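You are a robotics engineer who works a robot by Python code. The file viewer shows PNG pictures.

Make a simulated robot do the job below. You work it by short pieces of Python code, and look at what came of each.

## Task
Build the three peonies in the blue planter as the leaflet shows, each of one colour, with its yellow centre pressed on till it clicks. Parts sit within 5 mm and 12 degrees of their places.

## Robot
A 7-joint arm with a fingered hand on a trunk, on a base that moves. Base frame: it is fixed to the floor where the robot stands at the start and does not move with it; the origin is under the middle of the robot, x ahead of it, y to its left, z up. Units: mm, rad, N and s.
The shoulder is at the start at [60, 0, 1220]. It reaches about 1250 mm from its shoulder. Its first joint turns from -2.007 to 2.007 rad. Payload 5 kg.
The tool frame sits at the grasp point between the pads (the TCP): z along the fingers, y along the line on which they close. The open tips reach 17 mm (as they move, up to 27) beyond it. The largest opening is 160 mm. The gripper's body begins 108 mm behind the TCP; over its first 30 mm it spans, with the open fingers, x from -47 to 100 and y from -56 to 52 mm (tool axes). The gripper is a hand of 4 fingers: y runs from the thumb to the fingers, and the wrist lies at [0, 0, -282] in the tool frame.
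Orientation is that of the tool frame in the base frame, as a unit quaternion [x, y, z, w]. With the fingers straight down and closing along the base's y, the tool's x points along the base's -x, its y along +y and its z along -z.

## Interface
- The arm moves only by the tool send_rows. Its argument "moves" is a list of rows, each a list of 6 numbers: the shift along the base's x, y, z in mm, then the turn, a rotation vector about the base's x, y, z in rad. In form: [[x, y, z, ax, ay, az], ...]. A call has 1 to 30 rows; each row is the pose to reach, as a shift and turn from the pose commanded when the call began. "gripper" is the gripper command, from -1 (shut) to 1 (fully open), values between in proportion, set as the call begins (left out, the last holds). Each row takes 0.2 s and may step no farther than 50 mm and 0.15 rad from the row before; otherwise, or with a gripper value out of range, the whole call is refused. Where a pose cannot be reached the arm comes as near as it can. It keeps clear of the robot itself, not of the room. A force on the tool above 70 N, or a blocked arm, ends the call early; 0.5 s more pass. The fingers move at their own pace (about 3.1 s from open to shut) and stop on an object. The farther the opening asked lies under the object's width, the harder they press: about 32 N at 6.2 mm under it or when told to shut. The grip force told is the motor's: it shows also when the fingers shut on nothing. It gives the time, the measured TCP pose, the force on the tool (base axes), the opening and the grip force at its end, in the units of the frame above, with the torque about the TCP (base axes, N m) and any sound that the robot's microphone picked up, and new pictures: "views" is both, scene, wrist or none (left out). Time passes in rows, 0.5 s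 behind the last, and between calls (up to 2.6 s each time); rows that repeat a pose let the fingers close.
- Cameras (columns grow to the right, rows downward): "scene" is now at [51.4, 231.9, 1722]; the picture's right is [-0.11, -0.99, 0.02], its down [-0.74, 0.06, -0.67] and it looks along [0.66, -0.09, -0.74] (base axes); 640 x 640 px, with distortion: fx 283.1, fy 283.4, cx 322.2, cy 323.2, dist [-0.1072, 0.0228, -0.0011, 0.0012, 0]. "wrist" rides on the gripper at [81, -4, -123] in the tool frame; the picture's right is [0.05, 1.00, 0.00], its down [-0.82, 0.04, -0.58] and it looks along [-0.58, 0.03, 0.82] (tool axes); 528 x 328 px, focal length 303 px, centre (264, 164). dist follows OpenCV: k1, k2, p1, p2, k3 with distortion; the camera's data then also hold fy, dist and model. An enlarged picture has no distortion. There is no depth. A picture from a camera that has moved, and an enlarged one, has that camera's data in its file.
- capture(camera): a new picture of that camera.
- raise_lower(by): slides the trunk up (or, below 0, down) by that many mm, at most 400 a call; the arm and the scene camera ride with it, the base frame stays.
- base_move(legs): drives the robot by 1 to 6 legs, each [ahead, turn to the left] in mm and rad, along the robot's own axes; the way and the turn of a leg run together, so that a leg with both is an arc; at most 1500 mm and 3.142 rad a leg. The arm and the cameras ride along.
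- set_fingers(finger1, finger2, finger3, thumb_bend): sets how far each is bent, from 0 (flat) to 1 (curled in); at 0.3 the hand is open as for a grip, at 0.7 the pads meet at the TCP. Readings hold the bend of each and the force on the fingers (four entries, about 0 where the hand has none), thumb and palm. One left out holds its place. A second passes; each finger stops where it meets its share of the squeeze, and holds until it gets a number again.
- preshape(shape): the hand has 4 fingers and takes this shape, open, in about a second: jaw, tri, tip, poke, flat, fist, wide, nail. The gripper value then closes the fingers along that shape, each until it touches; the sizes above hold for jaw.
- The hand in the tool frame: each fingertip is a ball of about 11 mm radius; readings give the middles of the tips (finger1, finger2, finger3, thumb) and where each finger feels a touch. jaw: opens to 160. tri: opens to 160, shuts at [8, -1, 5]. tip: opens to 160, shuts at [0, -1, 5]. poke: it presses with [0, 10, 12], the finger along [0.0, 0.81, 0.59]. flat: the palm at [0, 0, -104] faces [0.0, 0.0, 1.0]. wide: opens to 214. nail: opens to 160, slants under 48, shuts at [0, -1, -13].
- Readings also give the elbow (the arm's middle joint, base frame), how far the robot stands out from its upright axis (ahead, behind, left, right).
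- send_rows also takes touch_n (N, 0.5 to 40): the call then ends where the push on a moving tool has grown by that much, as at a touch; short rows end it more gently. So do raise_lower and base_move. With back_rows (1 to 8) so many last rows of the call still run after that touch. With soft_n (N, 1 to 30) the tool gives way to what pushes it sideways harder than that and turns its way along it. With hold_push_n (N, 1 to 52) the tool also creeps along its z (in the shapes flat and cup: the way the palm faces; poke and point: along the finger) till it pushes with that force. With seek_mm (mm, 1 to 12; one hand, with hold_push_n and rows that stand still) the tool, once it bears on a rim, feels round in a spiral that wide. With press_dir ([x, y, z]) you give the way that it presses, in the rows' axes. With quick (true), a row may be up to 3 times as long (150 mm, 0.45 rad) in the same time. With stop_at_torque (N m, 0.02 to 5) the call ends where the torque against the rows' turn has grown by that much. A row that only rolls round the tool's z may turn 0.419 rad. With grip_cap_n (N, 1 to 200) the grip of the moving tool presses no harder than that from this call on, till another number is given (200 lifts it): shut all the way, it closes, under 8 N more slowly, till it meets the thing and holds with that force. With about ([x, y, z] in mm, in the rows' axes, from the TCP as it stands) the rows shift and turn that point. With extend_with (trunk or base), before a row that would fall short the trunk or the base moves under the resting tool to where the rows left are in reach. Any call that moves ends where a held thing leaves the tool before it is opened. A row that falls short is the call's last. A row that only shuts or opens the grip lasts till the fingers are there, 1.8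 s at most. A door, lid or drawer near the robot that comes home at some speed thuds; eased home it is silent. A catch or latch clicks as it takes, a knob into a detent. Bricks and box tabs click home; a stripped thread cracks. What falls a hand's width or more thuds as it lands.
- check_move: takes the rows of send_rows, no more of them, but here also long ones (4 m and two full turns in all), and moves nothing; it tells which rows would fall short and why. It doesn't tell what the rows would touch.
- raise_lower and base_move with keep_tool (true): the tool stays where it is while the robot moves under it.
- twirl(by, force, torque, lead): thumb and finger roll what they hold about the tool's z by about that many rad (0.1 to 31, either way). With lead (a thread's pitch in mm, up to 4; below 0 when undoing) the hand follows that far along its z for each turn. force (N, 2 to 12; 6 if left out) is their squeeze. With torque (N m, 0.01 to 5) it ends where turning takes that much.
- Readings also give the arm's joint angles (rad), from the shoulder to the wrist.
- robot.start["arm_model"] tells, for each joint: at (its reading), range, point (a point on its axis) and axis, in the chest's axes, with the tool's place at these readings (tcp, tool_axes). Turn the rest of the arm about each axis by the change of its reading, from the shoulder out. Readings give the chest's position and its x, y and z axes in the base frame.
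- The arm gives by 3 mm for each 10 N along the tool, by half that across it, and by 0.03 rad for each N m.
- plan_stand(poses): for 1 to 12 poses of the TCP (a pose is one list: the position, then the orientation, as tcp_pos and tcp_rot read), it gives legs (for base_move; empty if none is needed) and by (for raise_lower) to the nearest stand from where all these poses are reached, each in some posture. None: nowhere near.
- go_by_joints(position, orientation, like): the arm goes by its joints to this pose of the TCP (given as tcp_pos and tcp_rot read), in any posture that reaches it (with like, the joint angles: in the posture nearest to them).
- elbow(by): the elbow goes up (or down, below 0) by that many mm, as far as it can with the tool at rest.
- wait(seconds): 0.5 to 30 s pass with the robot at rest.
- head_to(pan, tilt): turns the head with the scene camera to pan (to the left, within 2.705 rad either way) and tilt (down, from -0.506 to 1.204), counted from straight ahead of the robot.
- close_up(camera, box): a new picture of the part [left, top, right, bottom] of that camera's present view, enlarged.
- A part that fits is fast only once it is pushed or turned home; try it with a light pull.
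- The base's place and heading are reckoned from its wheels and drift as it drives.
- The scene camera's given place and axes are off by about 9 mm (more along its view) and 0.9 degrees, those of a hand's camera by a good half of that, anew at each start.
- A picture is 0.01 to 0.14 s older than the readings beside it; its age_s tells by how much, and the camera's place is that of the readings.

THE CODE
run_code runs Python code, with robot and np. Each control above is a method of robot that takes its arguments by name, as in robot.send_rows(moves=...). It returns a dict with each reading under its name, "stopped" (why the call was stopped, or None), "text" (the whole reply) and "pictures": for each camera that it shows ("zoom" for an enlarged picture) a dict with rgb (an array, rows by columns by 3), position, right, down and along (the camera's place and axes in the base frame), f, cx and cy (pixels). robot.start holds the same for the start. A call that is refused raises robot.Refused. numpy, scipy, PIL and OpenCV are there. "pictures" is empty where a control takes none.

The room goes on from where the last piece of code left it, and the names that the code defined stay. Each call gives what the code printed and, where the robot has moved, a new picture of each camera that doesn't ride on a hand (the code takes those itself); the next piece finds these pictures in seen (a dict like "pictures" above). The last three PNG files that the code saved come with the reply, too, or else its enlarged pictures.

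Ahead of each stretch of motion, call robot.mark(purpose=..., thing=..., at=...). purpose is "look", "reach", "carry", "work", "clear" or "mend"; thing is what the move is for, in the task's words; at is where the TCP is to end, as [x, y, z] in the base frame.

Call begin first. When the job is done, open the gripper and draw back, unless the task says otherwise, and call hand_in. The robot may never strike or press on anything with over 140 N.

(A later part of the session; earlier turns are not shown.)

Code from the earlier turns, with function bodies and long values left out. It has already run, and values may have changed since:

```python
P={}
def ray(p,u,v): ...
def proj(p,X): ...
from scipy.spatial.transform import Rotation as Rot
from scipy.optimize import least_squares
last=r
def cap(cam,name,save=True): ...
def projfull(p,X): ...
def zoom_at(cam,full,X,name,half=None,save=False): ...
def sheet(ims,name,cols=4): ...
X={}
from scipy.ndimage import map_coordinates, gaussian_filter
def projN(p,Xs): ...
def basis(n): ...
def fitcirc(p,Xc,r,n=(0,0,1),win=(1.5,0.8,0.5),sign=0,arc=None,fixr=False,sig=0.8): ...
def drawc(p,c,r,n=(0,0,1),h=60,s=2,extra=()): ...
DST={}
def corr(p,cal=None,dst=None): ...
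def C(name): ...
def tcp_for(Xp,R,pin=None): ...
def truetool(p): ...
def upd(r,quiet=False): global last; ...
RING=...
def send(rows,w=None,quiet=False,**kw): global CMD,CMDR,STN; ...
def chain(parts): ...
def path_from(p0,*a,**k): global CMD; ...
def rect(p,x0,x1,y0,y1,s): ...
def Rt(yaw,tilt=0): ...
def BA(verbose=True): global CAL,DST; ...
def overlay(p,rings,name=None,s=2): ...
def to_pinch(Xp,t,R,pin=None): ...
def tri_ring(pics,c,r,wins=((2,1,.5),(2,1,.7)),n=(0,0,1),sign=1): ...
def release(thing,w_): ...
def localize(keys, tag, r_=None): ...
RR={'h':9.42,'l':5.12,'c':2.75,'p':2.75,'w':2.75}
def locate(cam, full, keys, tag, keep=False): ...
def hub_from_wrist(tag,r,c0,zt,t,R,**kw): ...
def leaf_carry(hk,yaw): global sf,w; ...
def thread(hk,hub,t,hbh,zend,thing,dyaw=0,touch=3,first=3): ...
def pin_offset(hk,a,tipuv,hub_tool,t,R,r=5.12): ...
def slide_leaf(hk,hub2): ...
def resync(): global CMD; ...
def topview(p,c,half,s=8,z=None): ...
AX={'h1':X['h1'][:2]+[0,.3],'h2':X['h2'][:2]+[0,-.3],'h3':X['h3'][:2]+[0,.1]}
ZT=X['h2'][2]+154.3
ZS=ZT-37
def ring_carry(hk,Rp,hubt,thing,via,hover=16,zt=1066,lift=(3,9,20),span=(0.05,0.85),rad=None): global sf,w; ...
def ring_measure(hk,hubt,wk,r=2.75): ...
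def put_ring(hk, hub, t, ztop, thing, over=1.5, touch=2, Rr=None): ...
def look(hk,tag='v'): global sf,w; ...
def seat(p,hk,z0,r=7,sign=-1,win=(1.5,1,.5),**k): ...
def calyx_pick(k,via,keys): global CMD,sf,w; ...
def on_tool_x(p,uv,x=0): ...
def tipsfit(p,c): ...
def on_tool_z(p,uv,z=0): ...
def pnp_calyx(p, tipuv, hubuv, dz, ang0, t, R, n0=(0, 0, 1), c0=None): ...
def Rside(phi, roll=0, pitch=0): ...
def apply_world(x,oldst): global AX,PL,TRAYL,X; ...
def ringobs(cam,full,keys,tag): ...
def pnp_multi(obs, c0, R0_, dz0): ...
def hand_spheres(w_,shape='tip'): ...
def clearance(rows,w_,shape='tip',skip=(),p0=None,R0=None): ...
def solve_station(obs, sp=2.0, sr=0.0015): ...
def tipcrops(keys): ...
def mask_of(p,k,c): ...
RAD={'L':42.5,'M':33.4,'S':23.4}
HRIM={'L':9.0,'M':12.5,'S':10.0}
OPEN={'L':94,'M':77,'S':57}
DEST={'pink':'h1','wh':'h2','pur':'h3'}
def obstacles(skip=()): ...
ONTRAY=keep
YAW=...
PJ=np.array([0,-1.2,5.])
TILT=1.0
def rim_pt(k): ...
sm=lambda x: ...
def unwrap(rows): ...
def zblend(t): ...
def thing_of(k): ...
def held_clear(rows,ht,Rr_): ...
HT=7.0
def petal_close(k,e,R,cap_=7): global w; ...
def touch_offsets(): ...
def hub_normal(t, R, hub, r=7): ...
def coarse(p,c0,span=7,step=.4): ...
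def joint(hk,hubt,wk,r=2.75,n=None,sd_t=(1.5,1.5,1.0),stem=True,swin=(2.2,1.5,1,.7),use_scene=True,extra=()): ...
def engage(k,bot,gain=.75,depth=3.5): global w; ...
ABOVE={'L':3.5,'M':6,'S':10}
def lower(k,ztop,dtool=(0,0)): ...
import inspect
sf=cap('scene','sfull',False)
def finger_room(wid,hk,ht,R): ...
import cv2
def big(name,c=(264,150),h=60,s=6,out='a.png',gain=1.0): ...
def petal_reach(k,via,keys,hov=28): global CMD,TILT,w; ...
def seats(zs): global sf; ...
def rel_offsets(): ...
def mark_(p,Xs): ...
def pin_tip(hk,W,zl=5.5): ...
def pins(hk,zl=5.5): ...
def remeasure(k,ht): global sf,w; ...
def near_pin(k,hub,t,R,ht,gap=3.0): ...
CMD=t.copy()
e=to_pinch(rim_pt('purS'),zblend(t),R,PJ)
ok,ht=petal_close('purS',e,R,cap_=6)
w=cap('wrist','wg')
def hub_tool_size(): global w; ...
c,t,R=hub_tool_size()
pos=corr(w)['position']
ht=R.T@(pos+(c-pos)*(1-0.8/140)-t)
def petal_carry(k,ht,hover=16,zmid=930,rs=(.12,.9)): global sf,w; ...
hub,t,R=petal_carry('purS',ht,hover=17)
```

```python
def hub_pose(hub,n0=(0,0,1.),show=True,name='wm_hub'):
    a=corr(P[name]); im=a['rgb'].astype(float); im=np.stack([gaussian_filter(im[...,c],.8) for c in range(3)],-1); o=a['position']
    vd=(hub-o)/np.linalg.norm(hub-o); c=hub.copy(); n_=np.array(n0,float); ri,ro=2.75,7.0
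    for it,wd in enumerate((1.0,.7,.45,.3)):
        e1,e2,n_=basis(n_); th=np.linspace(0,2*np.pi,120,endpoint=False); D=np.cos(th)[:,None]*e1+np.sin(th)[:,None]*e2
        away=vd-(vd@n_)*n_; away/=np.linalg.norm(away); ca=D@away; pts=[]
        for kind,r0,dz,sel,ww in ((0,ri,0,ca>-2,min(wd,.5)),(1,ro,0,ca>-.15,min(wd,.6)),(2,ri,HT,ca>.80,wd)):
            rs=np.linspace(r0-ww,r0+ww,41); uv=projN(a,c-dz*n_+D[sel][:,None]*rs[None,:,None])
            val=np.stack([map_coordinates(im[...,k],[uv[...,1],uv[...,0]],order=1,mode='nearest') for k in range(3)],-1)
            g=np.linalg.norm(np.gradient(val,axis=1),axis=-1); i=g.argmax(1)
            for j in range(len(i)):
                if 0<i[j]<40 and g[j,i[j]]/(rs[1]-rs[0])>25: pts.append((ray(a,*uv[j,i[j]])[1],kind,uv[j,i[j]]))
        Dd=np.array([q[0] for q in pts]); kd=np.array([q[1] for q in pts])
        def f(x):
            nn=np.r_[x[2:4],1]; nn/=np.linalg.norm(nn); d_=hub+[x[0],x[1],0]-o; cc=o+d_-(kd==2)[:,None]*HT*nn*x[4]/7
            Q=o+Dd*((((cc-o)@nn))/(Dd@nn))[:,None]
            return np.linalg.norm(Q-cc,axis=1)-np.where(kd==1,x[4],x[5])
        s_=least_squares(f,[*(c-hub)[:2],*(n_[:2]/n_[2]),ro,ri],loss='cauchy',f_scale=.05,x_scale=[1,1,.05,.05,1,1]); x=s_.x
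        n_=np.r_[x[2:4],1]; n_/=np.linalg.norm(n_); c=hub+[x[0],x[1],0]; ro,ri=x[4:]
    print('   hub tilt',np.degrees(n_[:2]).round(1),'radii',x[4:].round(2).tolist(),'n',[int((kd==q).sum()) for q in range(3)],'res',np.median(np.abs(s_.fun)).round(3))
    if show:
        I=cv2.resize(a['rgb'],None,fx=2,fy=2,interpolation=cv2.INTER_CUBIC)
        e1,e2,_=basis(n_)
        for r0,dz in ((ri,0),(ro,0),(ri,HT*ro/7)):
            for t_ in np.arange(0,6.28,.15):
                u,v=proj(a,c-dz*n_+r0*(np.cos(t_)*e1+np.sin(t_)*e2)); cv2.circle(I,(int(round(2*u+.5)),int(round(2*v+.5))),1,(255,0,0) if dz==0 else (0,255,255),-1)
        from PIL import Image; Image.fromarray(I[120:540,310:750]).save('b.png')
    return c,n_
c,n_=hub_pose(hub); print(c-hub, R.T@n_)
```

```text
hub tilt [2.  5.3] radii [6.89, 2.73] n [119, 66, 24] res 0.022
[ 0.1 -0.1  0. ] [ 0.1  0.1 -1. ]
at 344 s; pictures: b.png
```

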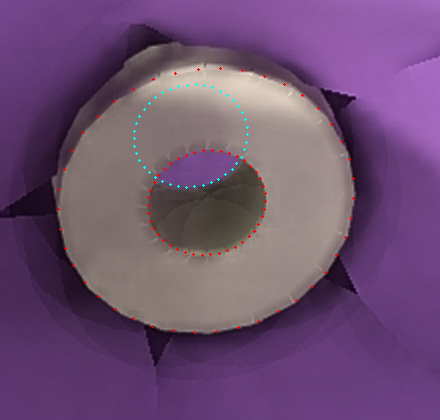

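```python
DST.pop(('wrist',w['st']),None); W=corr(w); ims=[]
for k in ('purM','whL','whM','pinkL','purS','whS'):
    u,v=projfull(W,X[k]); print(k,round(u),round(v))
    p=corr(zoom_at('wrist',W,X[k]-[0,0,5],'po_'+k)); im=mark_(p,[X[k],X[k]-[0,0,7]]); ims.append(cv2.resize(im[104:224,204:324],None,fx=3,fy=3,interpolation=cv2.INTER_CUBIC))
sheet(ims,'b.png',3)
p=corr(zoom_at('wrist',W,np.r_[AX['h3'],ZS+20],'po_hub')); from PIL import Image; Image.fromarray(mark_(p,[np.r_[AX['h3'],ZS+20]])).save('a.png')
print(RING,RR)
```

```text
purM 165 173
whL 228 198
whM 255 251
pinkL 145 212
purS 204 233
whS 190 125
{'h': (9.4, {'sign': (-1, 0.7, 0), 'win': (3, 1.5, 0.8)}), 'l': (5.2, {'sign': 1, 'win': (2, 1, 0.5)}), 'c': (2.8, {'sign': 1, 'win': (1.5, 1, 0.6)}), 'p': (2.8, {'sign': 1, 'win': (1.8, 1, 0.6)}), 'w': (2.8, {'sign': 1, 'win': (1.8, 1, 0.6)})} {'h': 9.42, 'l': 5.12, 'c': 2.75, 'p': 2.75, 'w': 2.75}
at 344 s; pictures: b.png, a.png
```

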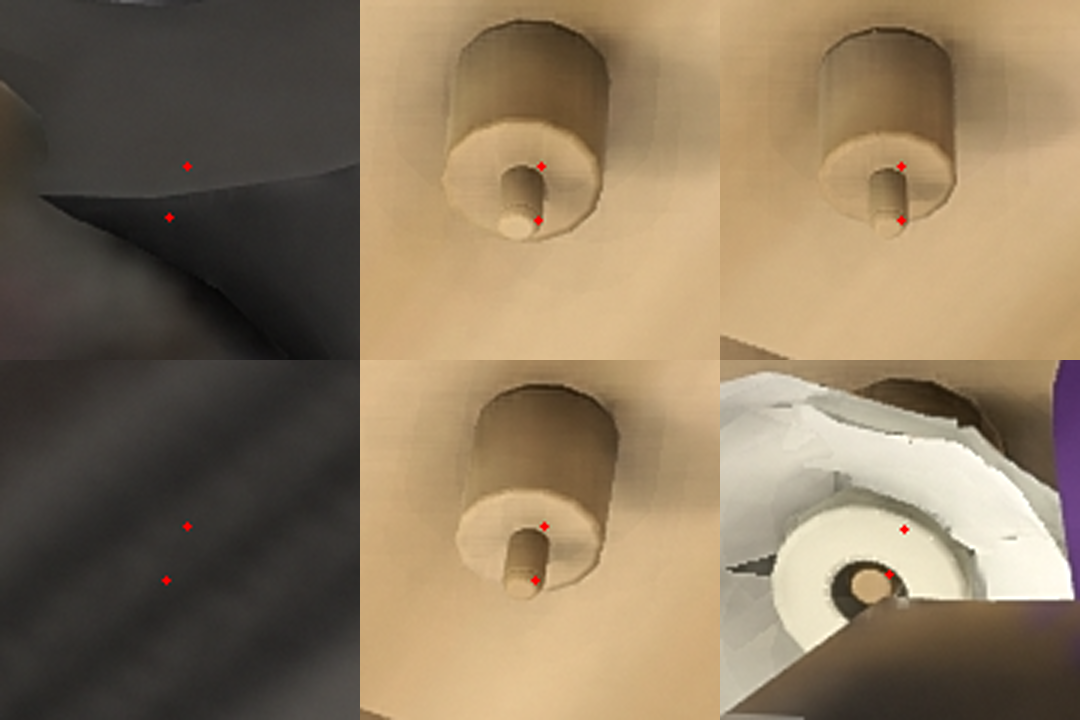

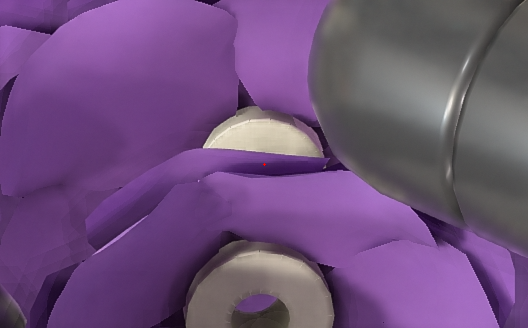

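```python
ALLP=['purL','pinkL','whL','purM','pinkM','whM','purS','pinkS','whS']
def ring_score(p,c0,r,rng=3.5,st=.25,sign=-1,arc=None,n=(0,0,1)):
    im=gaussian_filter(p['rgb'].astype(float).sum(-1),1.0); e1,e2,_=basis(n)
    th=np.linspace(0,2*np.pi,48,endpoint=False); D=np.cos(th)[:,None]*e1+np.sin(th)[:,None]*e2
    g=np.arange(-rng,rng+1e-6,st); G=np.stack(np.meshgrid(g,g,indexing='ij'),-1).reshape(-1,2); Cc=c0+G[:,:1]*e1+G[:,1:]*e2
    def val(rr):
        uv=projN(p,Cc[:,None,:]+D[None]*rr); return map_coordinates(im,[uv[...,1],uv[...,0]],order=1,mode='nearest')
    d=sign*(val(r+.35)-val(r-.35)); s=np.clip(d,-60,60).mean(1); i=s.argmax(); return Cc[i],s[i]
def posts(W=None,show=False):
    if W is None: DST.pop(('wrist',w['st']),None); W=corr(w)
    out=[]; msg=[]; ims=[]
    for k in ALLP:
        if k in ONTRAY: continue
        g=X[k]-[0,0,7]; u,v=projfull(W,g)
        if not(10<u<518 and 10<v<318): continue
        p=corr(zoom_at('wrist',W,g,'po_'+k)); uu,vv=proj(p,g); col=p['rgb'][int(vv)-8:int(vv)+8,int(uu)-8:int(uu)+8].reshape(-1,3).mean(0)
        if not(col[0]>90 and col[0]>col[1]>col[2] and col[0]-col[2]>25 and col[1]-col[2]>12): continue
        c0,sc=ring_score(p,g,7.3)
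        if sc<18: continue
        c,r_,e=fitcirc(p,c0,7.3,sign=-1,win=(.8,.6))
        if abs(r_-7.2)>.5 or e>.2: msg.append((k,'no',round(r_,2),round(e,2))); continue
        out.append((g,'po_'+k,*proj(p,c))); msg.append((k,(c-g)[:2].round(1).tolist(),round(r_,2),round(e,2),round(sc)))
        if show: ims.append(drawc(p,c,r_,h=45,s=4))
    print('   posts',msg)
    if show and ims: sheet(ims,'b.png',3)
    return out
ex=posts(show=True)
hub,t,R=joint('h3',np.array([0.5,-1.2,18.]),[],extra=ex,n=n_)
```

```text
posts [('purL', [0.2, -1.5], np.float64(6.72), np.float64(0.07), 29), ('whL', 'no', np.float64(6.65), np.float64(0.08)), ('purS', [-0.4, -2.6], np.float64(6.7), np.float64(0.1), 24)]
   marks [] 
   wrist ring [ 724.1 -100.9 1037.9] 2.76 0.04 scene ring [ 723.5  -98.8 1037.9] 2.67 0.057 True
   station [ 0.3  1.3 -1. ] cost 3.2 hub [ 724.5  -99.5 1036.8] sd [0.6 0.4 0.8] in tool [-0.1 -1.7 18. ] OFF AXIS [-0.7  0.6] above tip 14.5
at 344 s; pictures: b.png, a.png
```

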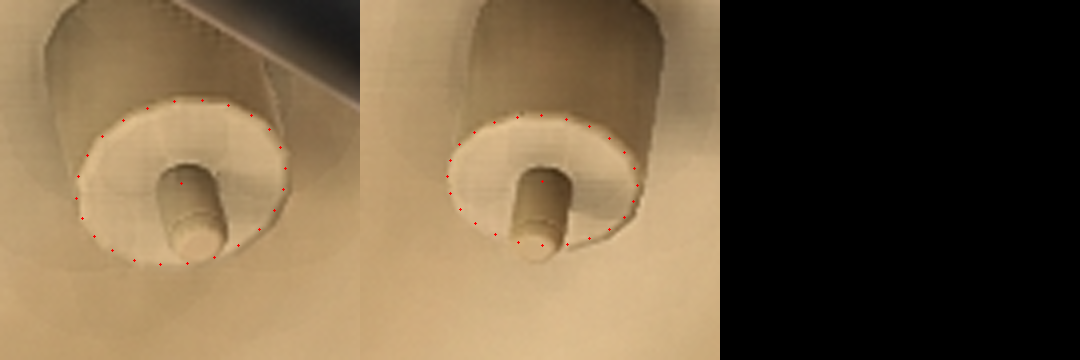

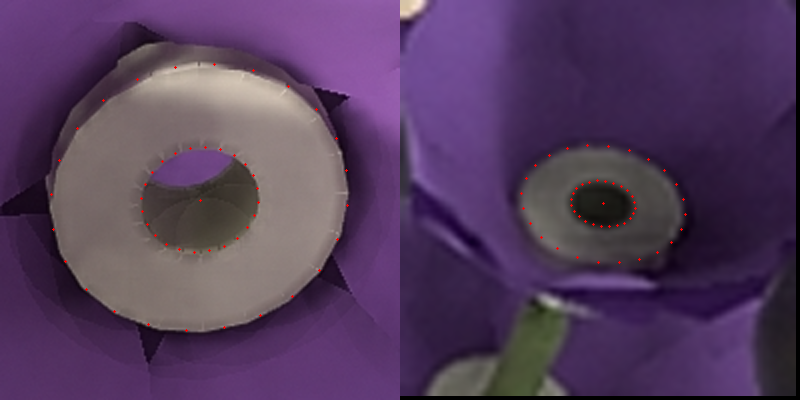

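```python
def hub_size(hub,n_,name='wm_hub'):
    a=corr(P[name]); c,r_,e=fitcirc(a,hub,7.0,n=n_,sign=-1,win=(.6,.4)); c2,r2,e2=fitcirc(a,hub,2.75,n=n_,sign=1,win=(.5,.35))
    return round(r_,3),round(e,3),round(r2,3),round(e2,3),round(np.linalg.norm(hub-a['position']),1)
print(hub_size(hub,n_))
# reference: rings on the tray at known distance
for nm,k in (('wp_purS','purS'),('wp_pinkS','pinkS'),('wp_pinkM','pinkM'),('wp_purM','purM')):
    a=C(nm); c,_,_=fitcirc(a,X[k],2.75,sign=1,win=(1.5,.8,.5)); print(nm,hub_size(c,(0,0,1),nm))
```

```text
(np.float64(6.967), np.float64(0.026), np.float64(2.763), np.float64(0.042), np.float64(170.3))
wp_purS (np.float64(7.003), np.float64(0.035), np.float64(2.758), np.float64(0.012), np.float64(168.8))
wp_pinkS (np.float64(7.003), np.float64(0.052), np.float64(2.763), np.float64(0.013), np.float64(200.3))
wp_pinkM (np.float64(7.003), np.float64(0.036), np.float64(2.757), np.float64(0.01), np.float64(170.7))
wp_purM (np.float64(6.988), np.float64(0.04), np.float64(2.757), np.float64(0.012), np.float64(169.3))
at 344 s; pictures: none, as the robot has not moved
```

```python
def remeasure(k,ht,n0=(0,0,1.)):
    global w,sf
    hk=DEST[k[:-1]]
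    w=cap('wrist','wc',False); sf=cap('scene','sfull',False); zoom_at('scene',corr(sf),X[hk]+[0,0,120],'sc')
    locate('scene',sf,['h1','h2','h3'],'sm'); ex=pins(hk)+posts()
    hub2,t,R=joint(hk,np.array(ht),[q for q in ONTRAY][:6],sd_t=(.8,.8,.7),extra=ex,n=n0); c,n_=hub_pose(hub2,n0); bot=c-HT*n_
    print('   size',hub_size(c,n_)); print('   BOTTOM OFF',bot[:2]-AX[hk],'gap',round(bot[2]-ZT,1)); return c,bot,t,R,n_
def near_pin(k,hub,t,R,n_,gap=3.0,lev=.85):
    hk=DEST[k[:-1]]; rv=np.cross(n_,[0,0,1.])*lev if np.degrees(np.hypot(*n_[:2]))>2.5 else np.zeros(3); Q=Rot.from_rotvec(rv); n1=Q.apply(n_)
    hub1=np.r_[AX[hk],ZT+gap]+HT*n1; d=hub1-Q.apply(hub-t)-t
    robot.mark(purpose='carry',thing=thing_of(k),at=(CMD+d).tolist())
    send([[*(d[:2]*.6),d[2]*.4,*(rv*.6)],[*d,*rv]]); print('   offsets',rel_offsets())
    return remeasure(k,R.T@(hub-t),n1)
import builtins
_src=inspect.getsource(posts).replace('abs(r_-7.2)>.5','abs(r_-6.75)>.35').replace('7.3','6.8'); exec(_src)
hub,bot,t,R,n_=near_pin('purS',hub,t,R,n_)
```

```text
t 344.7 p [724.4, -100.1, 1053.0] yaw/tilt [-56.9, 3.4, 6.0] F [0.3, -0.6, -1.0] w 26.0 gf 4.2 ff [2.0, 1.6, 0.3, 0.0, 3.6, 0.0] stop None ['touch: [[24.3, 6.4, 8.7], [-1.1, 22.6, 8.4], [-21.6, 7.3, 7.3], [1.7, -22.3, 2.7]]']
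   cmd [ 726.1 -102.2 1051.4] read-cmd [-1.7  2.1  1.6]
   offsets [2.0, 2.3, 1.4, -1.3]
   h1 [0.1 0.8] 9.49 0.131 
   h2 [-0.1  0.8] 9.5 0.21 
   h3 [-0.1  0.9] 9.54 0.161 
   scene station [-0.  -0.1  0. ] 0.3
   posts [('purL', [1.1, 0.2], np.float64(6.69), np.float64(0.06), 45), ('whL', [-0.2, -0.3], np.float64(6.63), np.float64(0.09), 41), ('whM', [-0.1, -0.2], np.float64(6.63), np.float64(0.09), 23), ('purS', [-0.2, -0.2], np.float64(6.66), np.float64(0.06), 38)]
   marks [('pinkS', [0.7, -0.6])] 
   wrist ring [ 726.1 -100.5 1035.5] 2.73 0.045 scene ring [ 724.4  -99.5 1035.5] 2.66 0.059 True
   station [-0.5  0.4 -1.1] cost 7.0 hub [ 725.9 -100.4 1034. ] sd [0.5 0.4 0.7] in tool [-0.3 -1.7 18.5] OFF AXIS [ 0.8 -0.3] above tip 11.6
   hub tilt [0.3 0.7] radii [6.97, 2.77] n [120, 66, 25] res 0.025
   size (np.float64(6.994), np.float64(0.031), np.float64(2.743), np.float64(0.041), np.float64(170.9))
   BOTTOM OFF [ 0.8 -0.5] gap 4.6
at 345 s; pictures: scene, a.png, b.png
```

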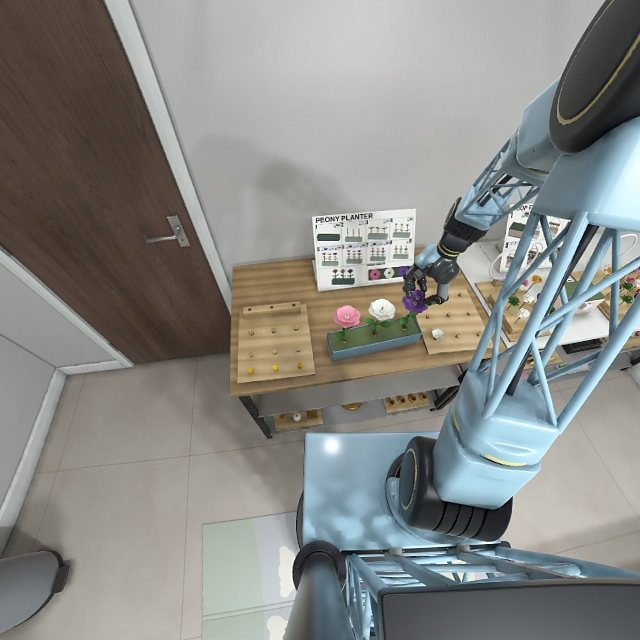

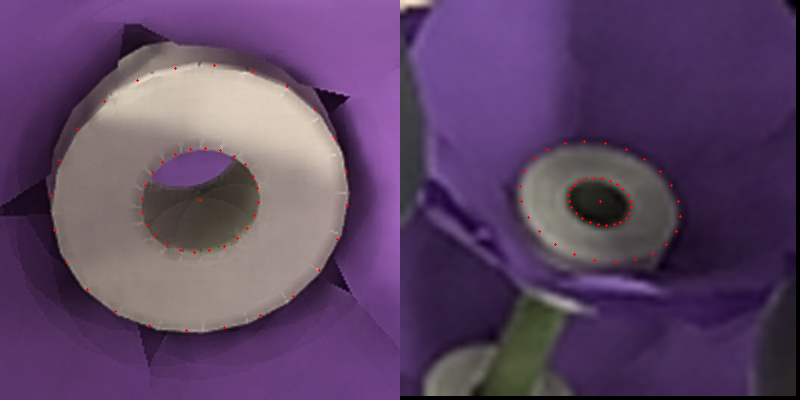

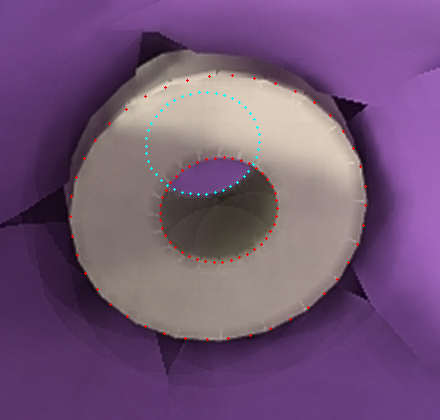

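```python
ztop=engage('purS',bot,gain=.85,depth=4.5); print(ztop-ZT,rel_offsets())
```

```text
t 346.1 p [726.6, -101.3, 1044.5] yaw/tilt [-56.9, 3.4, 6.0] F [0.2, -0.2, 0.4] w 26.0 gf 4.5 ff [2.1, 1.6, 0.3, 0.1, 3.5, 0.0] stop None ['touch: [[23.5, 5.7, 9.2], [-1.8, 22.3, 8.1], [-20.2, 7.3, 7.2], [2.2, -22.1, 4.2]]']
   cmd [ 725.4 -101.8 1042.3] read-cmd [1.2 0.5 2.2]
   offsets [3.0, 1.9, 1.0, 0.2]
2.500032740796314 [2.5, 2.0, 1.3, 0.2]
at 346 s; pictures: scene, wez.png
```

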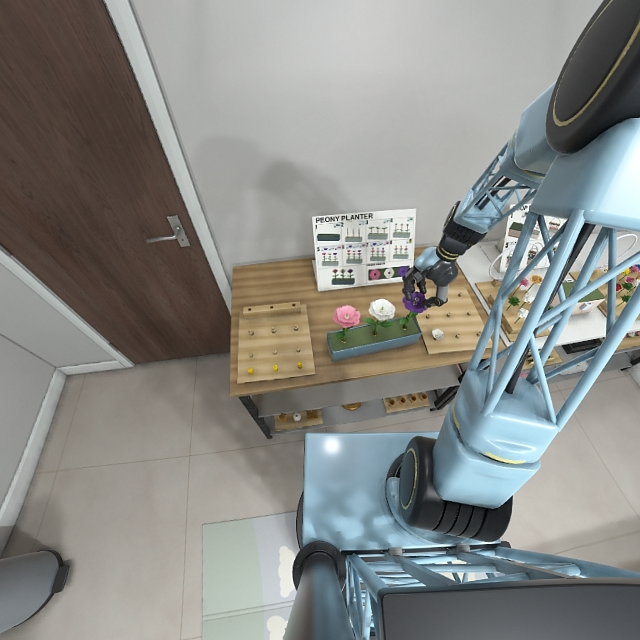

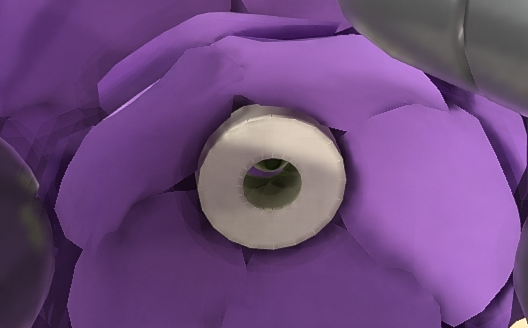

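```python
ABOVE['S']=7.5
lower('purS',ztop,(0.2,0.2))
```

```text
t 347.1 p [725.7, -99.9, 1040.3] yaw/tilt [-56.9, 3.4, 6.0] F [0.4, 0.8, -0.8] w 26.0 gf 4.4 ff [1.9, 1.5, 0.4, 0.0, 3.6, 0.0] stop None ['touch: [[24.1, 5.2, 9.0], [-0.7, 23.1, 8.6], [-21.0, 6.4, 7.0], [1.6, -22.3, 4.2]]']
   cmd [ 725.4 -101.5 1038.3] read-cmd [0.3 1.6 2. ]
   offsets [2.8, 2.4, 0.8, 0.2]
   cam tool [ 725.9  -99.4 1039. ]
at 347 s; pictures: scene, b.png
```

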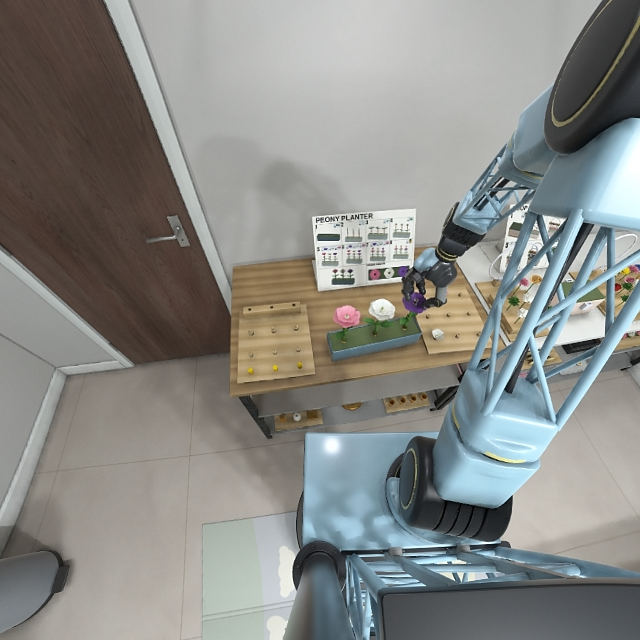

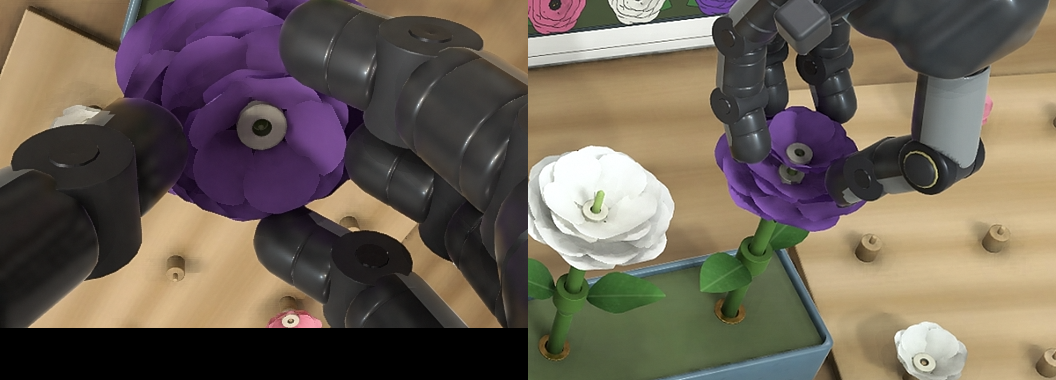

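```python
release(thing_of('purS'),OPEN['S'])
look('h3'); seats({'h3':27})
```

```text
t 349.3 p [726.0, -100.0, 1040.4] yaw/tilt [-56.9, 3.4, 6.0] F [0.2, 0.1, 0.2] w 57.2 gf 0.1 ff [0.1, 0.0, 0.0, 0.0, 0.1, 0.0] stop None ['mean force: [0.15, 0.06, -0.16]']
   cmd [ 725.4 -101.5 1038.3] read-cmd [0.6 1.5 2.1]
   cam tool [ 726.3  -99.5 1039.1]
   h1 [0.2 0.6] 9.48 0.125 
   h2 [-0.   0.7] 9.55 0.181 
   h3 [0.  0.7] 9.49 0.119 
   scene station [-0.  -0.1  0. ] 0.2
  ring z 1012.2 above shoulder 26.8 r 6.88 e 0.08 side 0.3
at 349 s; pictures: scene, b.png
```

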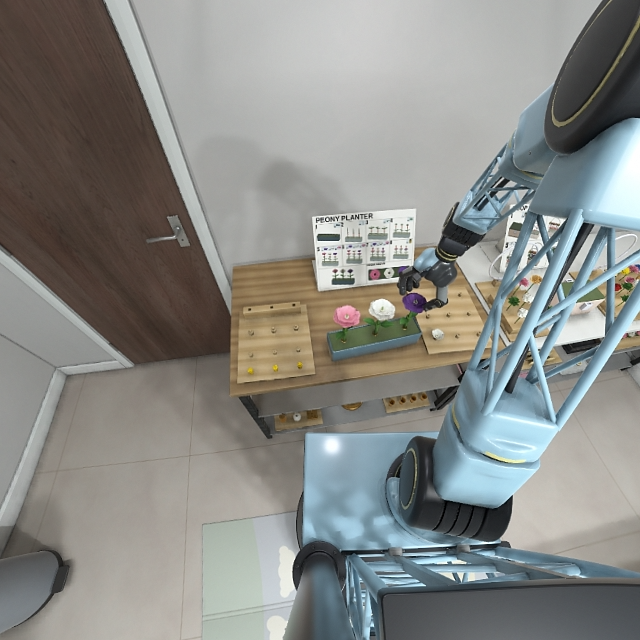

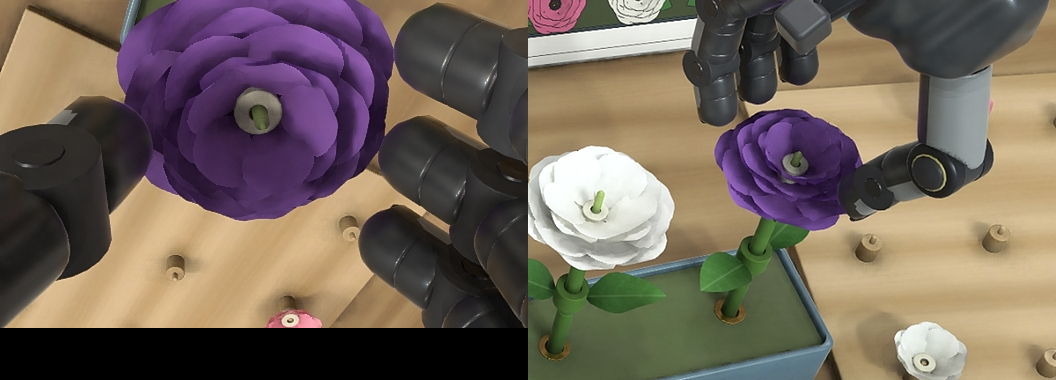

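```python
HRIM['S']=12.5
_obst1=obstacles
def obstacles(skip=()):
    O_,N_=_obst1(skip); O_=list(O_)
    for k in AX:
        if k in skip: continue
        for th in np.arange(0,6.28,.3):
            O_.append([AX[k][0]+31*np.cos(th),AX[k][1]+31*np.sin(th),ZS+33,2]);N_.append('M'+k)
            if k in SDONE: O_.append([AX[k][0]+21*np.cos(th),AX[k][1]+21*np.sin(th),ZS+40,2]);N_.append('S'+k)
        if k in CDONE: O_.append([*AX[k],ZS+46,9]);N_.append('C'+k)
    return np.array(O_),N_
SDONE=['h3']; CDONE=[]
e,R=petal_reach('pinkS',[CMD+[0,0,26],[850,-230,1055]],['pinkS','whS'])
```

```text
rows 13 (np.float64(19.3), 11.0, [0.0, -41.6, 4.0, 12.0], 'pinkS')
t 352.3 p [922.1, -300.2, 874.0] yaw/tilt [-65.2, 2.0, 1.2] F [0.4, 0.7, -0.3] w 56.9 gf 0.1 ff [0.1, 0.0, 0.1, 0.1, 0.0, 0.1] stop None []
   cmd [ 921.4 -300.6  874.8] read-cmd [ 0.7  0.4 -0.8]
   pinkS [0.6 0.8] 2.75 0.012 
   whS [ 0. -0.] 0.0 0.0 DROPPED
   wrist station [-0.5 -0.6  0.1] 0.4
   tool [ 921.8 -301.6  873.4] -cmd [ 0.4 -0.9 -1.4]
   to go [ -0.4   0.9 -26.9]
t 353.4 p [920.8, -299.8, 847.9] yaw/tilt [-65.1, 2.2, 1.1] F [0.5, 0.0, 0.0] w 56.9 gf 0.1 ff [0.0, 0.0, 0.0, 0.1, 0.1, 0.0] stop None []
   cmd [ 921.4 -300.7  846.5] read-cmd [-0.6  0.9  1.4]
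   pinkS [0.5 0.7] 2.74 0.012 
   whS [-0.  0.] 0.0 0.0 DROPPED
   wrist station [-0.5 -0.5  0.1] 0.3
   tool [ 919.6 -299.6  847. ] -cmd [-1.7  1.   0.5]
   LEFT [-1.7  1.1  0.6]
at 353 s; pictures: scene, wp.png
```

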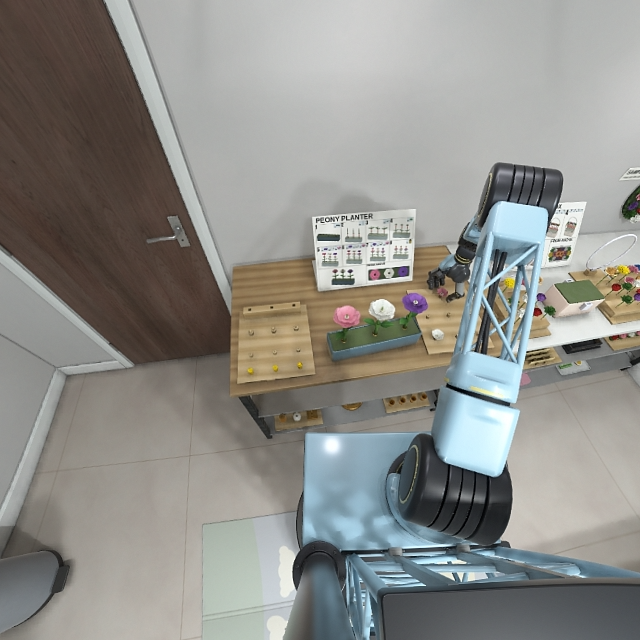

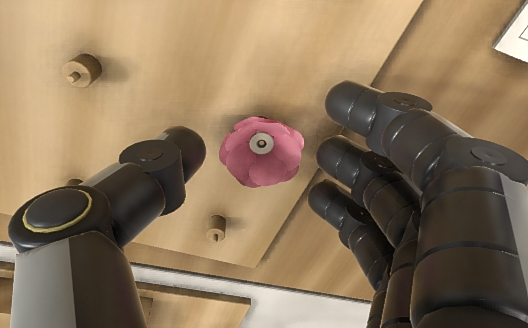

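```python
def petal_trim(k,e,R,keys,g=.8):
    global w,CMD
    dd=R@e*g; robot.mark(purpose='reach',thing=thing_of(k),at=(CMD+dd).tolist())
    send([[*dd,0,0,0]])
    w=cap('wrist','wp'); t,R=locate('wrist',w,keys,'wp'); CMD=t.copy(); e=to_pinch(rim_pt(k),zblend(t),R,PJ); print('   LEFT',e); return e,R
e,R=petal_trim('pinkS',e,R,['pinkS'])
```

```text
t 353.9 p [921.6, -301.5, 848.3] yaw/tilt [-65.1, 2.2, 1.1] F [-1.1, 0.4, 0.6] w 56.9 gf 0.0 ff [0.0, 0.0, 0.1, 0.0, 0.0, 0.0] stop None []
   cmd [ 921.  -300.5  846.5] read-cmd [ 0.6 -1.   1.8]
   pinkS [-0.2  0.6] 2.75 0.01 
   wrist station [ 0.1 -0.4  0.2] 0.1
   tool [ 921.4 -300.9  847. ] -cmd [ 0.4 -0.5  0.5]
   LEFT [0.2 0.  0.7]
at 354 s; pictures: scene, wp.png
```

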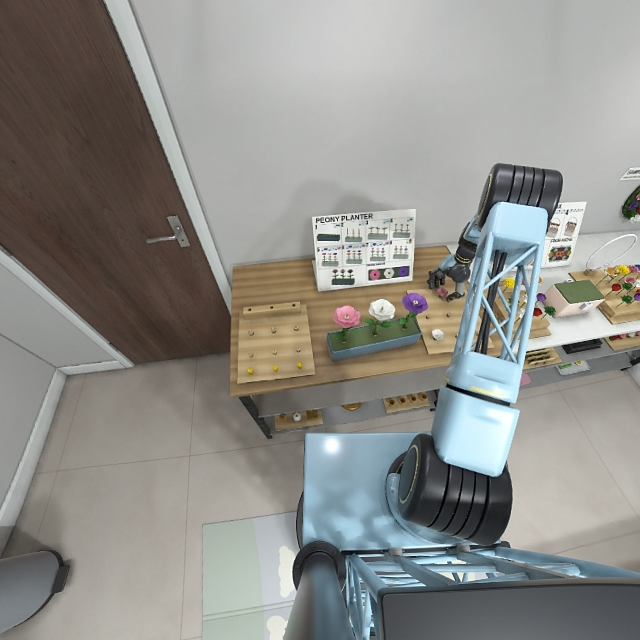

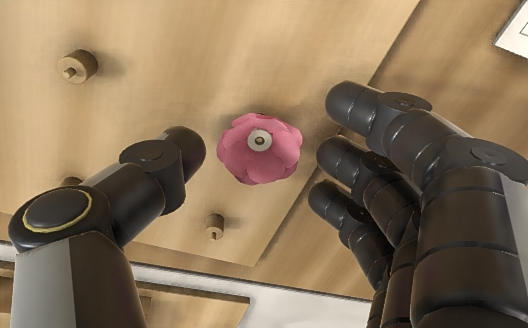

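```python
def hub_rel(nm,k):
    a=C(nm); c,_,_=fitcirc(a,X[k],2.75,sign=1,win=(1.5,.8,.5)); s=hub_size(c,(0,0,1),nm); t,R=truetool(P[nm]) if False else truetool(a0[nm])
    pos=a['position']; sc=.5*(7.0/s[0])+.5*(2.758/s[2]); return R.T@(pos+(c-pos)*sc-t),s
def hub_rel(nm,k,n=(0,0,1),c0=None):
    a=C(nm); c,_,_=fitcirc(a,X[k] if c0 is None else c0,2.75,n=n,sign=1,win=(1.5,.8,.5)); s=hub_size(c,n,nm)
    pos=a['position']; sc=.6*(7.0/s[0])+.4*(2.758/s[2]); v=(c-pos)*sc
    R=Rot.from_quat(P[nm]['rot']).as_matrix()
    return np.linalg.norm(v).round(2),(R.T@v).round(1),s
for nm,k in (('wp_purS','purS'),('wp_pinkS','pinkS')): print(nm,hub_rel(nm,k))
```

```text
wp_purS (np.float64(168.76), array([-85.9,   2.6, 145.3]), (np.float64(7.003), np.float64(0.035), np.float64(2.758), np.float64(0.012), np.float64(168.8)))
wp_pinkS (np.float64(170.59), array([-87. ,   2.6, 146.7]), (np.float64(6.96), np.float64(0.025), np.float64(2.754), np.float64(0.01), np.float64(169.9)))
at 354 s; pictures: none, as the robot has not moved
```

```python
e,R=petal_trim('pinkS',np.array([0,0,1.8]),R,['pinkS'],g=1); print(hub_rel('wp_pinkS','pinkS'))
```

```text
t 354.4 p [922.1, -300.0, 846.3] yaw/tilt [-65.1, 2.2, 1.1] F [-0.7, -1.1, 0.8] w 56.9 gf 0.1 ff [0.1, 0.1, 0.0, 0.1, 0.1, 0.0] stop None []
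   cmd [ 921.5 -300.9  845.2] read-cmd [0.6 0.9 1.1]
   pinkS [0.4 1.1] 2.74 0.011 
   wrist station [-0.4 -0.8  0.3] 0.5
   tool [ 921.8 -300.9  844.9] -cmd [ 0.3 -0.  -0.3]
   LEFT [ 0.4 -0.2 -1.3]
(np.float64(168.95), array([-87. ,   2.3, 144.8]), (np.float64(6.955), np.float64(0.031), np.float64(2.746), np.float64(0.012), np.float64(168.0)))
at 354 s; pictures: scene, wp.png
```

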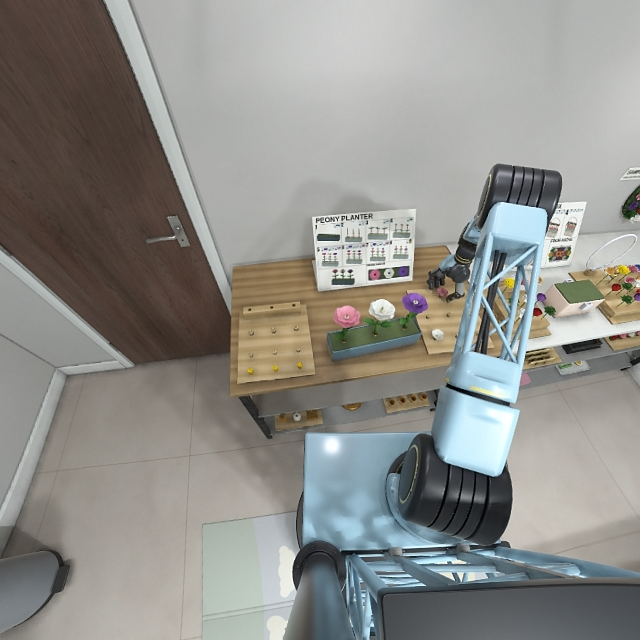

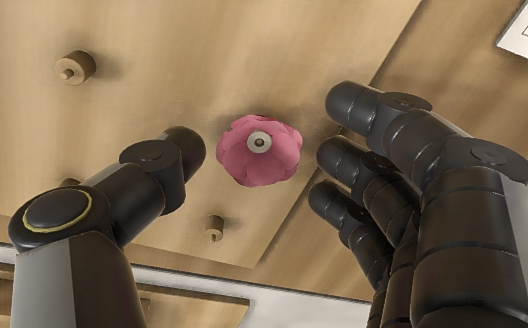

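```python
ok,ht=petal_close('pinkS',np.zeros(3),R,cap_=6); print(ok,rel_offsets())
if last['finger_forces'][4]<2.5: upd(robot.wait(seconds=0.6)); print(rel_offsets(),last['fingertips'])
w=cap('wrist','wg'); zoom_at('wrist',corr(w),X['pinkS']+[0,0,8],'wgz2',half=80,save=True)
```

```text
t 355.7 p [921.9, -300.0, 846.3] yaw/tilt [-65.1, 2.2, 1.1] F [0.4, 0.2, 0.3] w 37.1 gf 0.0 ff [0.0, 0.7, 0.1, 0.1, 0.7, 0.0] stop None ['mean force: [0.09, 0.01, 0.03]', 'touch: [-, [0.2, 22.1, 5.3], -, [0.7, -22.2, 3.1]]']
   cmd [ 921.8 -300.9  844.9] read-cmd [0.1 0.9 1.4]
t 356.2 p [921.9, -300.0, 846.3] yaw/tilt [-65.1, 2.2, 1.1] F [0.3, -0.7, 0.4] w 31.7 gf 0.0 ff [0.1, 0.7, 0.0, 0.1, 0.7, 0.1] stop None ['mean force: [0.07, -0.51, 0.14]', 'touch: [-, [0.2, 22.1, 6.2], -, [0.8, -22.6, 3.6]]']
t 356.7 p [921.9, -300.0, 846.3] yaw/tilt [-65.1, 2.2, 1.1] F [0.8, -0.2, 0.5] w 27.4 gf 6.2 ff [1.2, 0.2, 0.3, 0.0, 1.6, 0.0] stop None ['mean force: [-0.55, -0.26, -0.07]', 'touch: [[23.4, 6.9, 5.8], [-1.8, 21.2, 5.3], [-20.9, 9.5, 5.0], [0.9, -22.9, 3.3]]']
   tips [[30.0, 11.6, 7.7], [0.5, 30.5, 6.2], [-30.6, 10.1, 7.1], [-0.1, -34.4, 3.5]]
   hub in tool [-0.8 -1.9 16. ] 2.79
True [-1.9, -0.9, -2.1, -0.2]
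Traceback (most recent call last):
  File "code192", line 2, in <module>
    if last['finger_forces'][4]<2.5: upd(robot.wait(seconds=0.6)); print(rel_offsets(),last['fingertips'])
       ~~~~^^^^^^^^^^^^^^^^^
KeyError: 'finger_forces'
at 357 s; pictures: scene, wg.png
```

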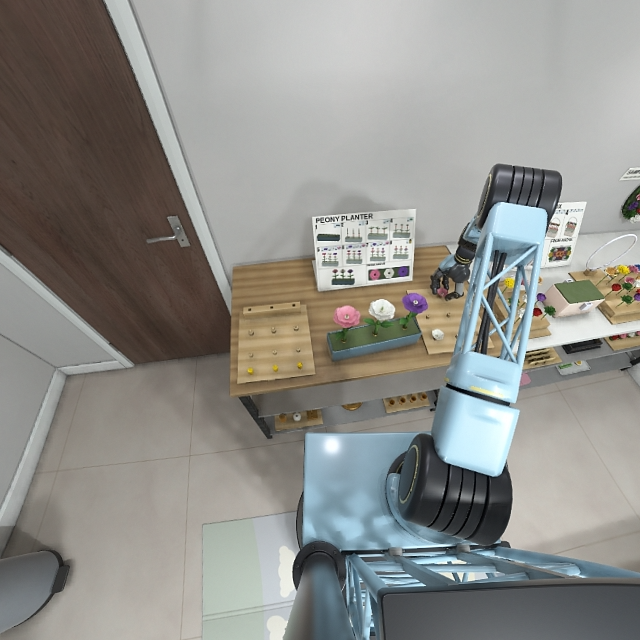

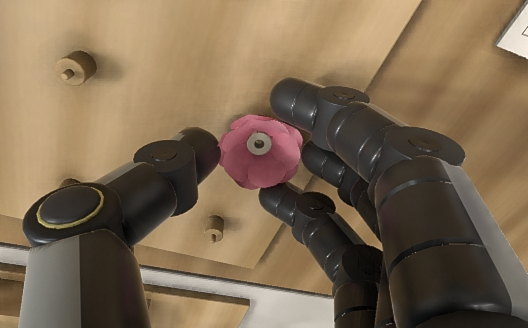

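```python
upd(robot.wait(seconds=0.5)); print(rel_offsets(),last['fingertips']); print([k for k in last])
w=cap('wrist','wg',False); zoom_at('wrist',corr(w),X['pinkS']+[0,0,8],'wgz2',half=80,save=True)
```

```text
t 357.2 p [921.8, -300.0, 846.3] yaw/tilt [-65.1, 2.2, 1.1] F [0.6, 0.0, -1.5] w 28.5 gf 6.2 ff [2.6, 1.7, 0.6, 0.0, 4.6, 0.1] stop None ['mean force: [-0.41, 0.0, 0.2]', 'touch: [[23.3, 6.8, 5.6], [-0.8, 22.0, 4.8], [-21.6, 10.2, 3.8], [1.4, -21.7, 1.6]]']
[-0.2, -1.4, -1.0, -2.2] [[29.9, 12.0, 5.8], [0.5, 30.5, 6.2], [-30.2, 8.9, 4.8], [-0.3, -32.0, 3.8]]
['stopped', 'text', 'clock', 'tcp_pos', 'tcp_rot', 'contact_force', 'mean force', 'wrist_torque', 'gripper_width', 'gripper_force', 'shape', 'bend', 'finger forces', 'fingertips', 'touch', 'joint angles', 'elbow', 'trunk travel left (down, up)', 'robot x, y, heading', 'stands out', 'chest position', 'chest axes', 'head pan, tilt', 'pictures']
at 357 s; pictures: scene, wgz2.png
```

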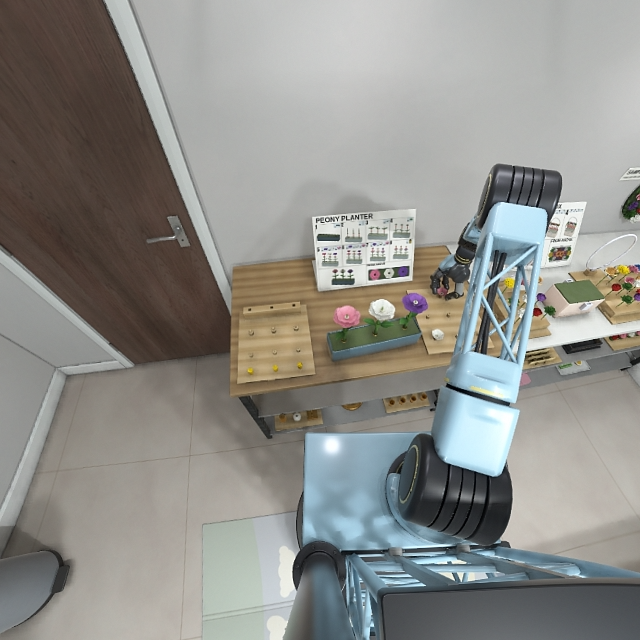

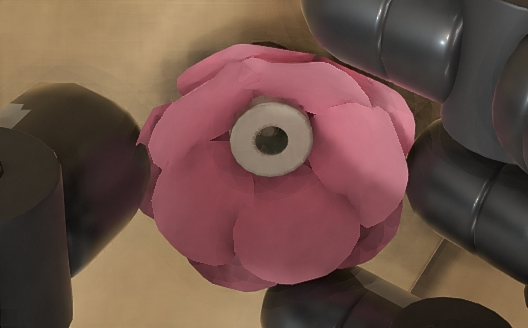

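```python
def held_hub(ht0,n0=(0,0,1.)):
    W=corr(w); t,R=truetool(w); h0=t+R@np.array(ht0); a=corr(zoom_at('wrist',W,h0,'wm_hub'))
    c,r_,e_=fitcirc(a,coarse(a,h0,4,.25)[0],2.75,n=n0,sign=1,win=(.8,.5)); c,n_=hub_pose(c,n0,show=False); s=hub_size(c,n_); pos=a['position']
    sc=.6*(6.985/s[0])+.4*(2.755/s[2]); h=pos+(c-pos)*sc; print('   size',s,'in tool',R.T@(h-t)); return R.T@(h-t),n_
ht,n_=held_hub(ht)
hub,t,R=petal_carry('pinkS',ht,hover=17); print(rel_offsets(),last['fingertips'])
```

```text
hub tilt [0.1 3.6] radii [7.0, 2.78] n [119, 66, 23] res 0.017
   size (np.float64(7.031), np.float64(0.032), np.float64(2.782), np.float64(0.015), np.float64(169.2)) in tool [-0.5 -1.  14.9]
   rows 19 hand (np.float64(16.8), 16.0, [0.0, -34.4, 4.0, 12.0], 'Mh1') ring (np.float64(10.5), 15.0, 'stemh1')
t 361.5 p [671.2, 126.2, 1056.5] yaw/tilt [-57.2, 2.0, 1.3] F [0.7, -0.2, -0.7] w 27.1 gf 6.1 ff [2.6, 2.3, 0.6, 0.1, 4.5, 0.0] stop None ['touch: [[23.1, 7.2, 5.2], [-1.1, 22.4, 5.2], [-21.0, 10.7, 3.5], [0.8, -22.1, 1.8]]']
   cmd [ 670.6  124.1 1054.3] read-cmd [0.6 2.1 2.2]
   h1 [-0.1  0.7] 9.51 0.177 
   h2 [-0.1  0.8] 9.52 0.201 
   h3 [-0.2  0.7] 9.47 0.125 
   scene station [ 0.  -0.1  0. ] 0.2
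   pin h2 width 4.3 off mm [ 0.8 -1.6]
   marks [('whS', [-0.9, 1.9])] 
   wrist ring [ 670.4  125.  1039.2] 2.76 0.037 scene ring [ 671.   125.3 1039.2] 2.74 0.044 True
   station [-0.4  0.2  1.3] cost 4.2 hub [ 670.   125.3 1040.8] sd [0.5 0.3 0.7] in tool [-0.4 -0.8 14.7] OFF AXIS [-0.6  1.9] above tip 18.4
[-1.1, -1.0, -2.2, -2.0] [[30.6, 11.8, 6.3], [0.5, 30.5, 6.2], [-30.4, 9.3, 5.7], [-0.3, -32.0, 3.8]]
at 361 s; pictures: scene, wc.png, a.png
```

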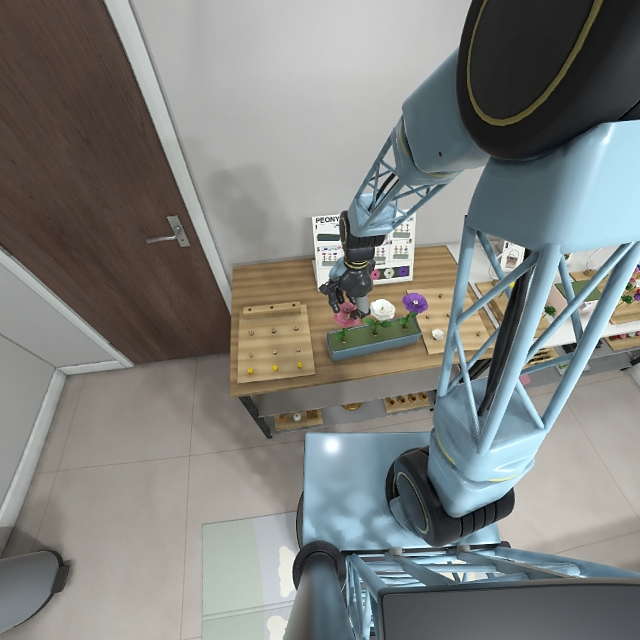

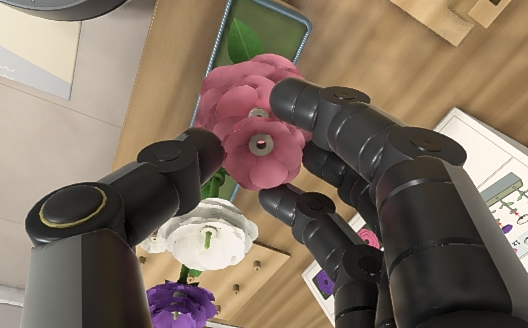

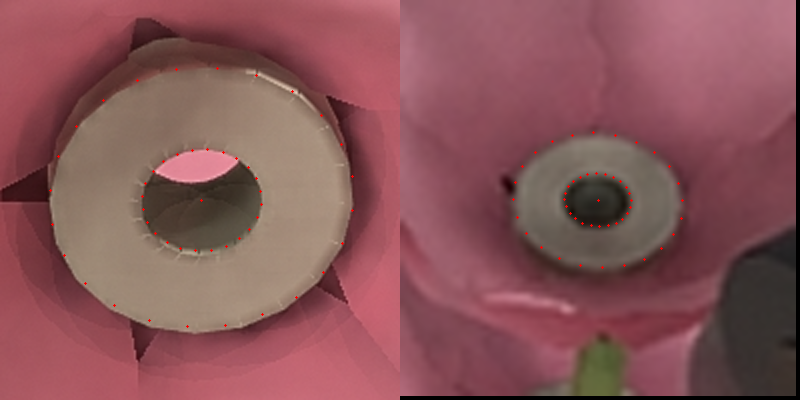

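```python
c,n_=hub_pose(hub,show=False); print(hub_size(c,n_))
hub,bot,t,R,n_=near_pin('pinkS',c,t,R,n_)
```

```text
hub tilt [-0.5  3. ] radii [6.97, 2.75] n [120, 65, 25] res 0.02
(np.float64(6.986), np.float64(0.036), np.float64(2.735), np.float64(0.059), np.float64(167.8))
t 362.4 p [671.6, 122.9, 1046.8] yaw/tilt [-57.0, 1.5, 4.1] F [-0.6, 0.0, 0.3] w 27.1 gf 6.8 ff [2.6, 2.5, 0.7, 0.0, 4.5, 0.1] stop None ['touch: [[23.4, 6.5, 4.9], [-0.8, 21.4, 4.5], [-21.1, 10.8, 3.0], [0.9, -21.5, 1.5]]']
   cmd [ 671.3  121.6 1045.8] read-cmd [0.3 1.3 1. ]
   offsets [-1.4, -1.7, -2.7, -2.3]
   h1 [0.1 0.4] 9.51 0.157 
   h2 [0.1 0.5] 9.49 0.163 
   h3 [0.1 0.6] 9.49 0.155 
   scene station [-0.  -0.1  0. ] 0.1
   pin h2 width 4.4 off mm [ 1.  -1.1]
   posts [('purL', [-0.5, 2.0], np.float64(6.68), np.float64(0.11), 32), ('whL', [-1.3, 2.1], np.float64(6.45), np.float64(0.08), 24), ('pinkS', [-1.3, 2.0], np.float64(6.56), np.float64(0.12), 21)]
   marks [('whS', [-0.4, 1.3])] 
   wrist ring [ 671.1  122.3 1031.4] 2.73 0.043 scene ring [ 670.8  122.3 1031.4] 2.67 0.077 True
   station [-0.7 -0.   0.6] cost 5.5 hub [ 670.6  122.2 1032. ] sd [0.4 0.3 0.6] in tool [-0.4 -0.8 14.8] OFF AXIS [ 0.  -1.3] above tip 9.6
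   hub tilt [-0.2  0.6] radii [6.97, 2.74] n [119, 65, 25] res 0.026
   size (np.float64(6.983), np.float64(0.032), np.float64(2.725), np.float64(0.043), np.float64(167.9))
   BOTTOM OFF [ 0.2 -1.5] gap 2.6
at 362 s; pictures: scene, a.png, b.png
```

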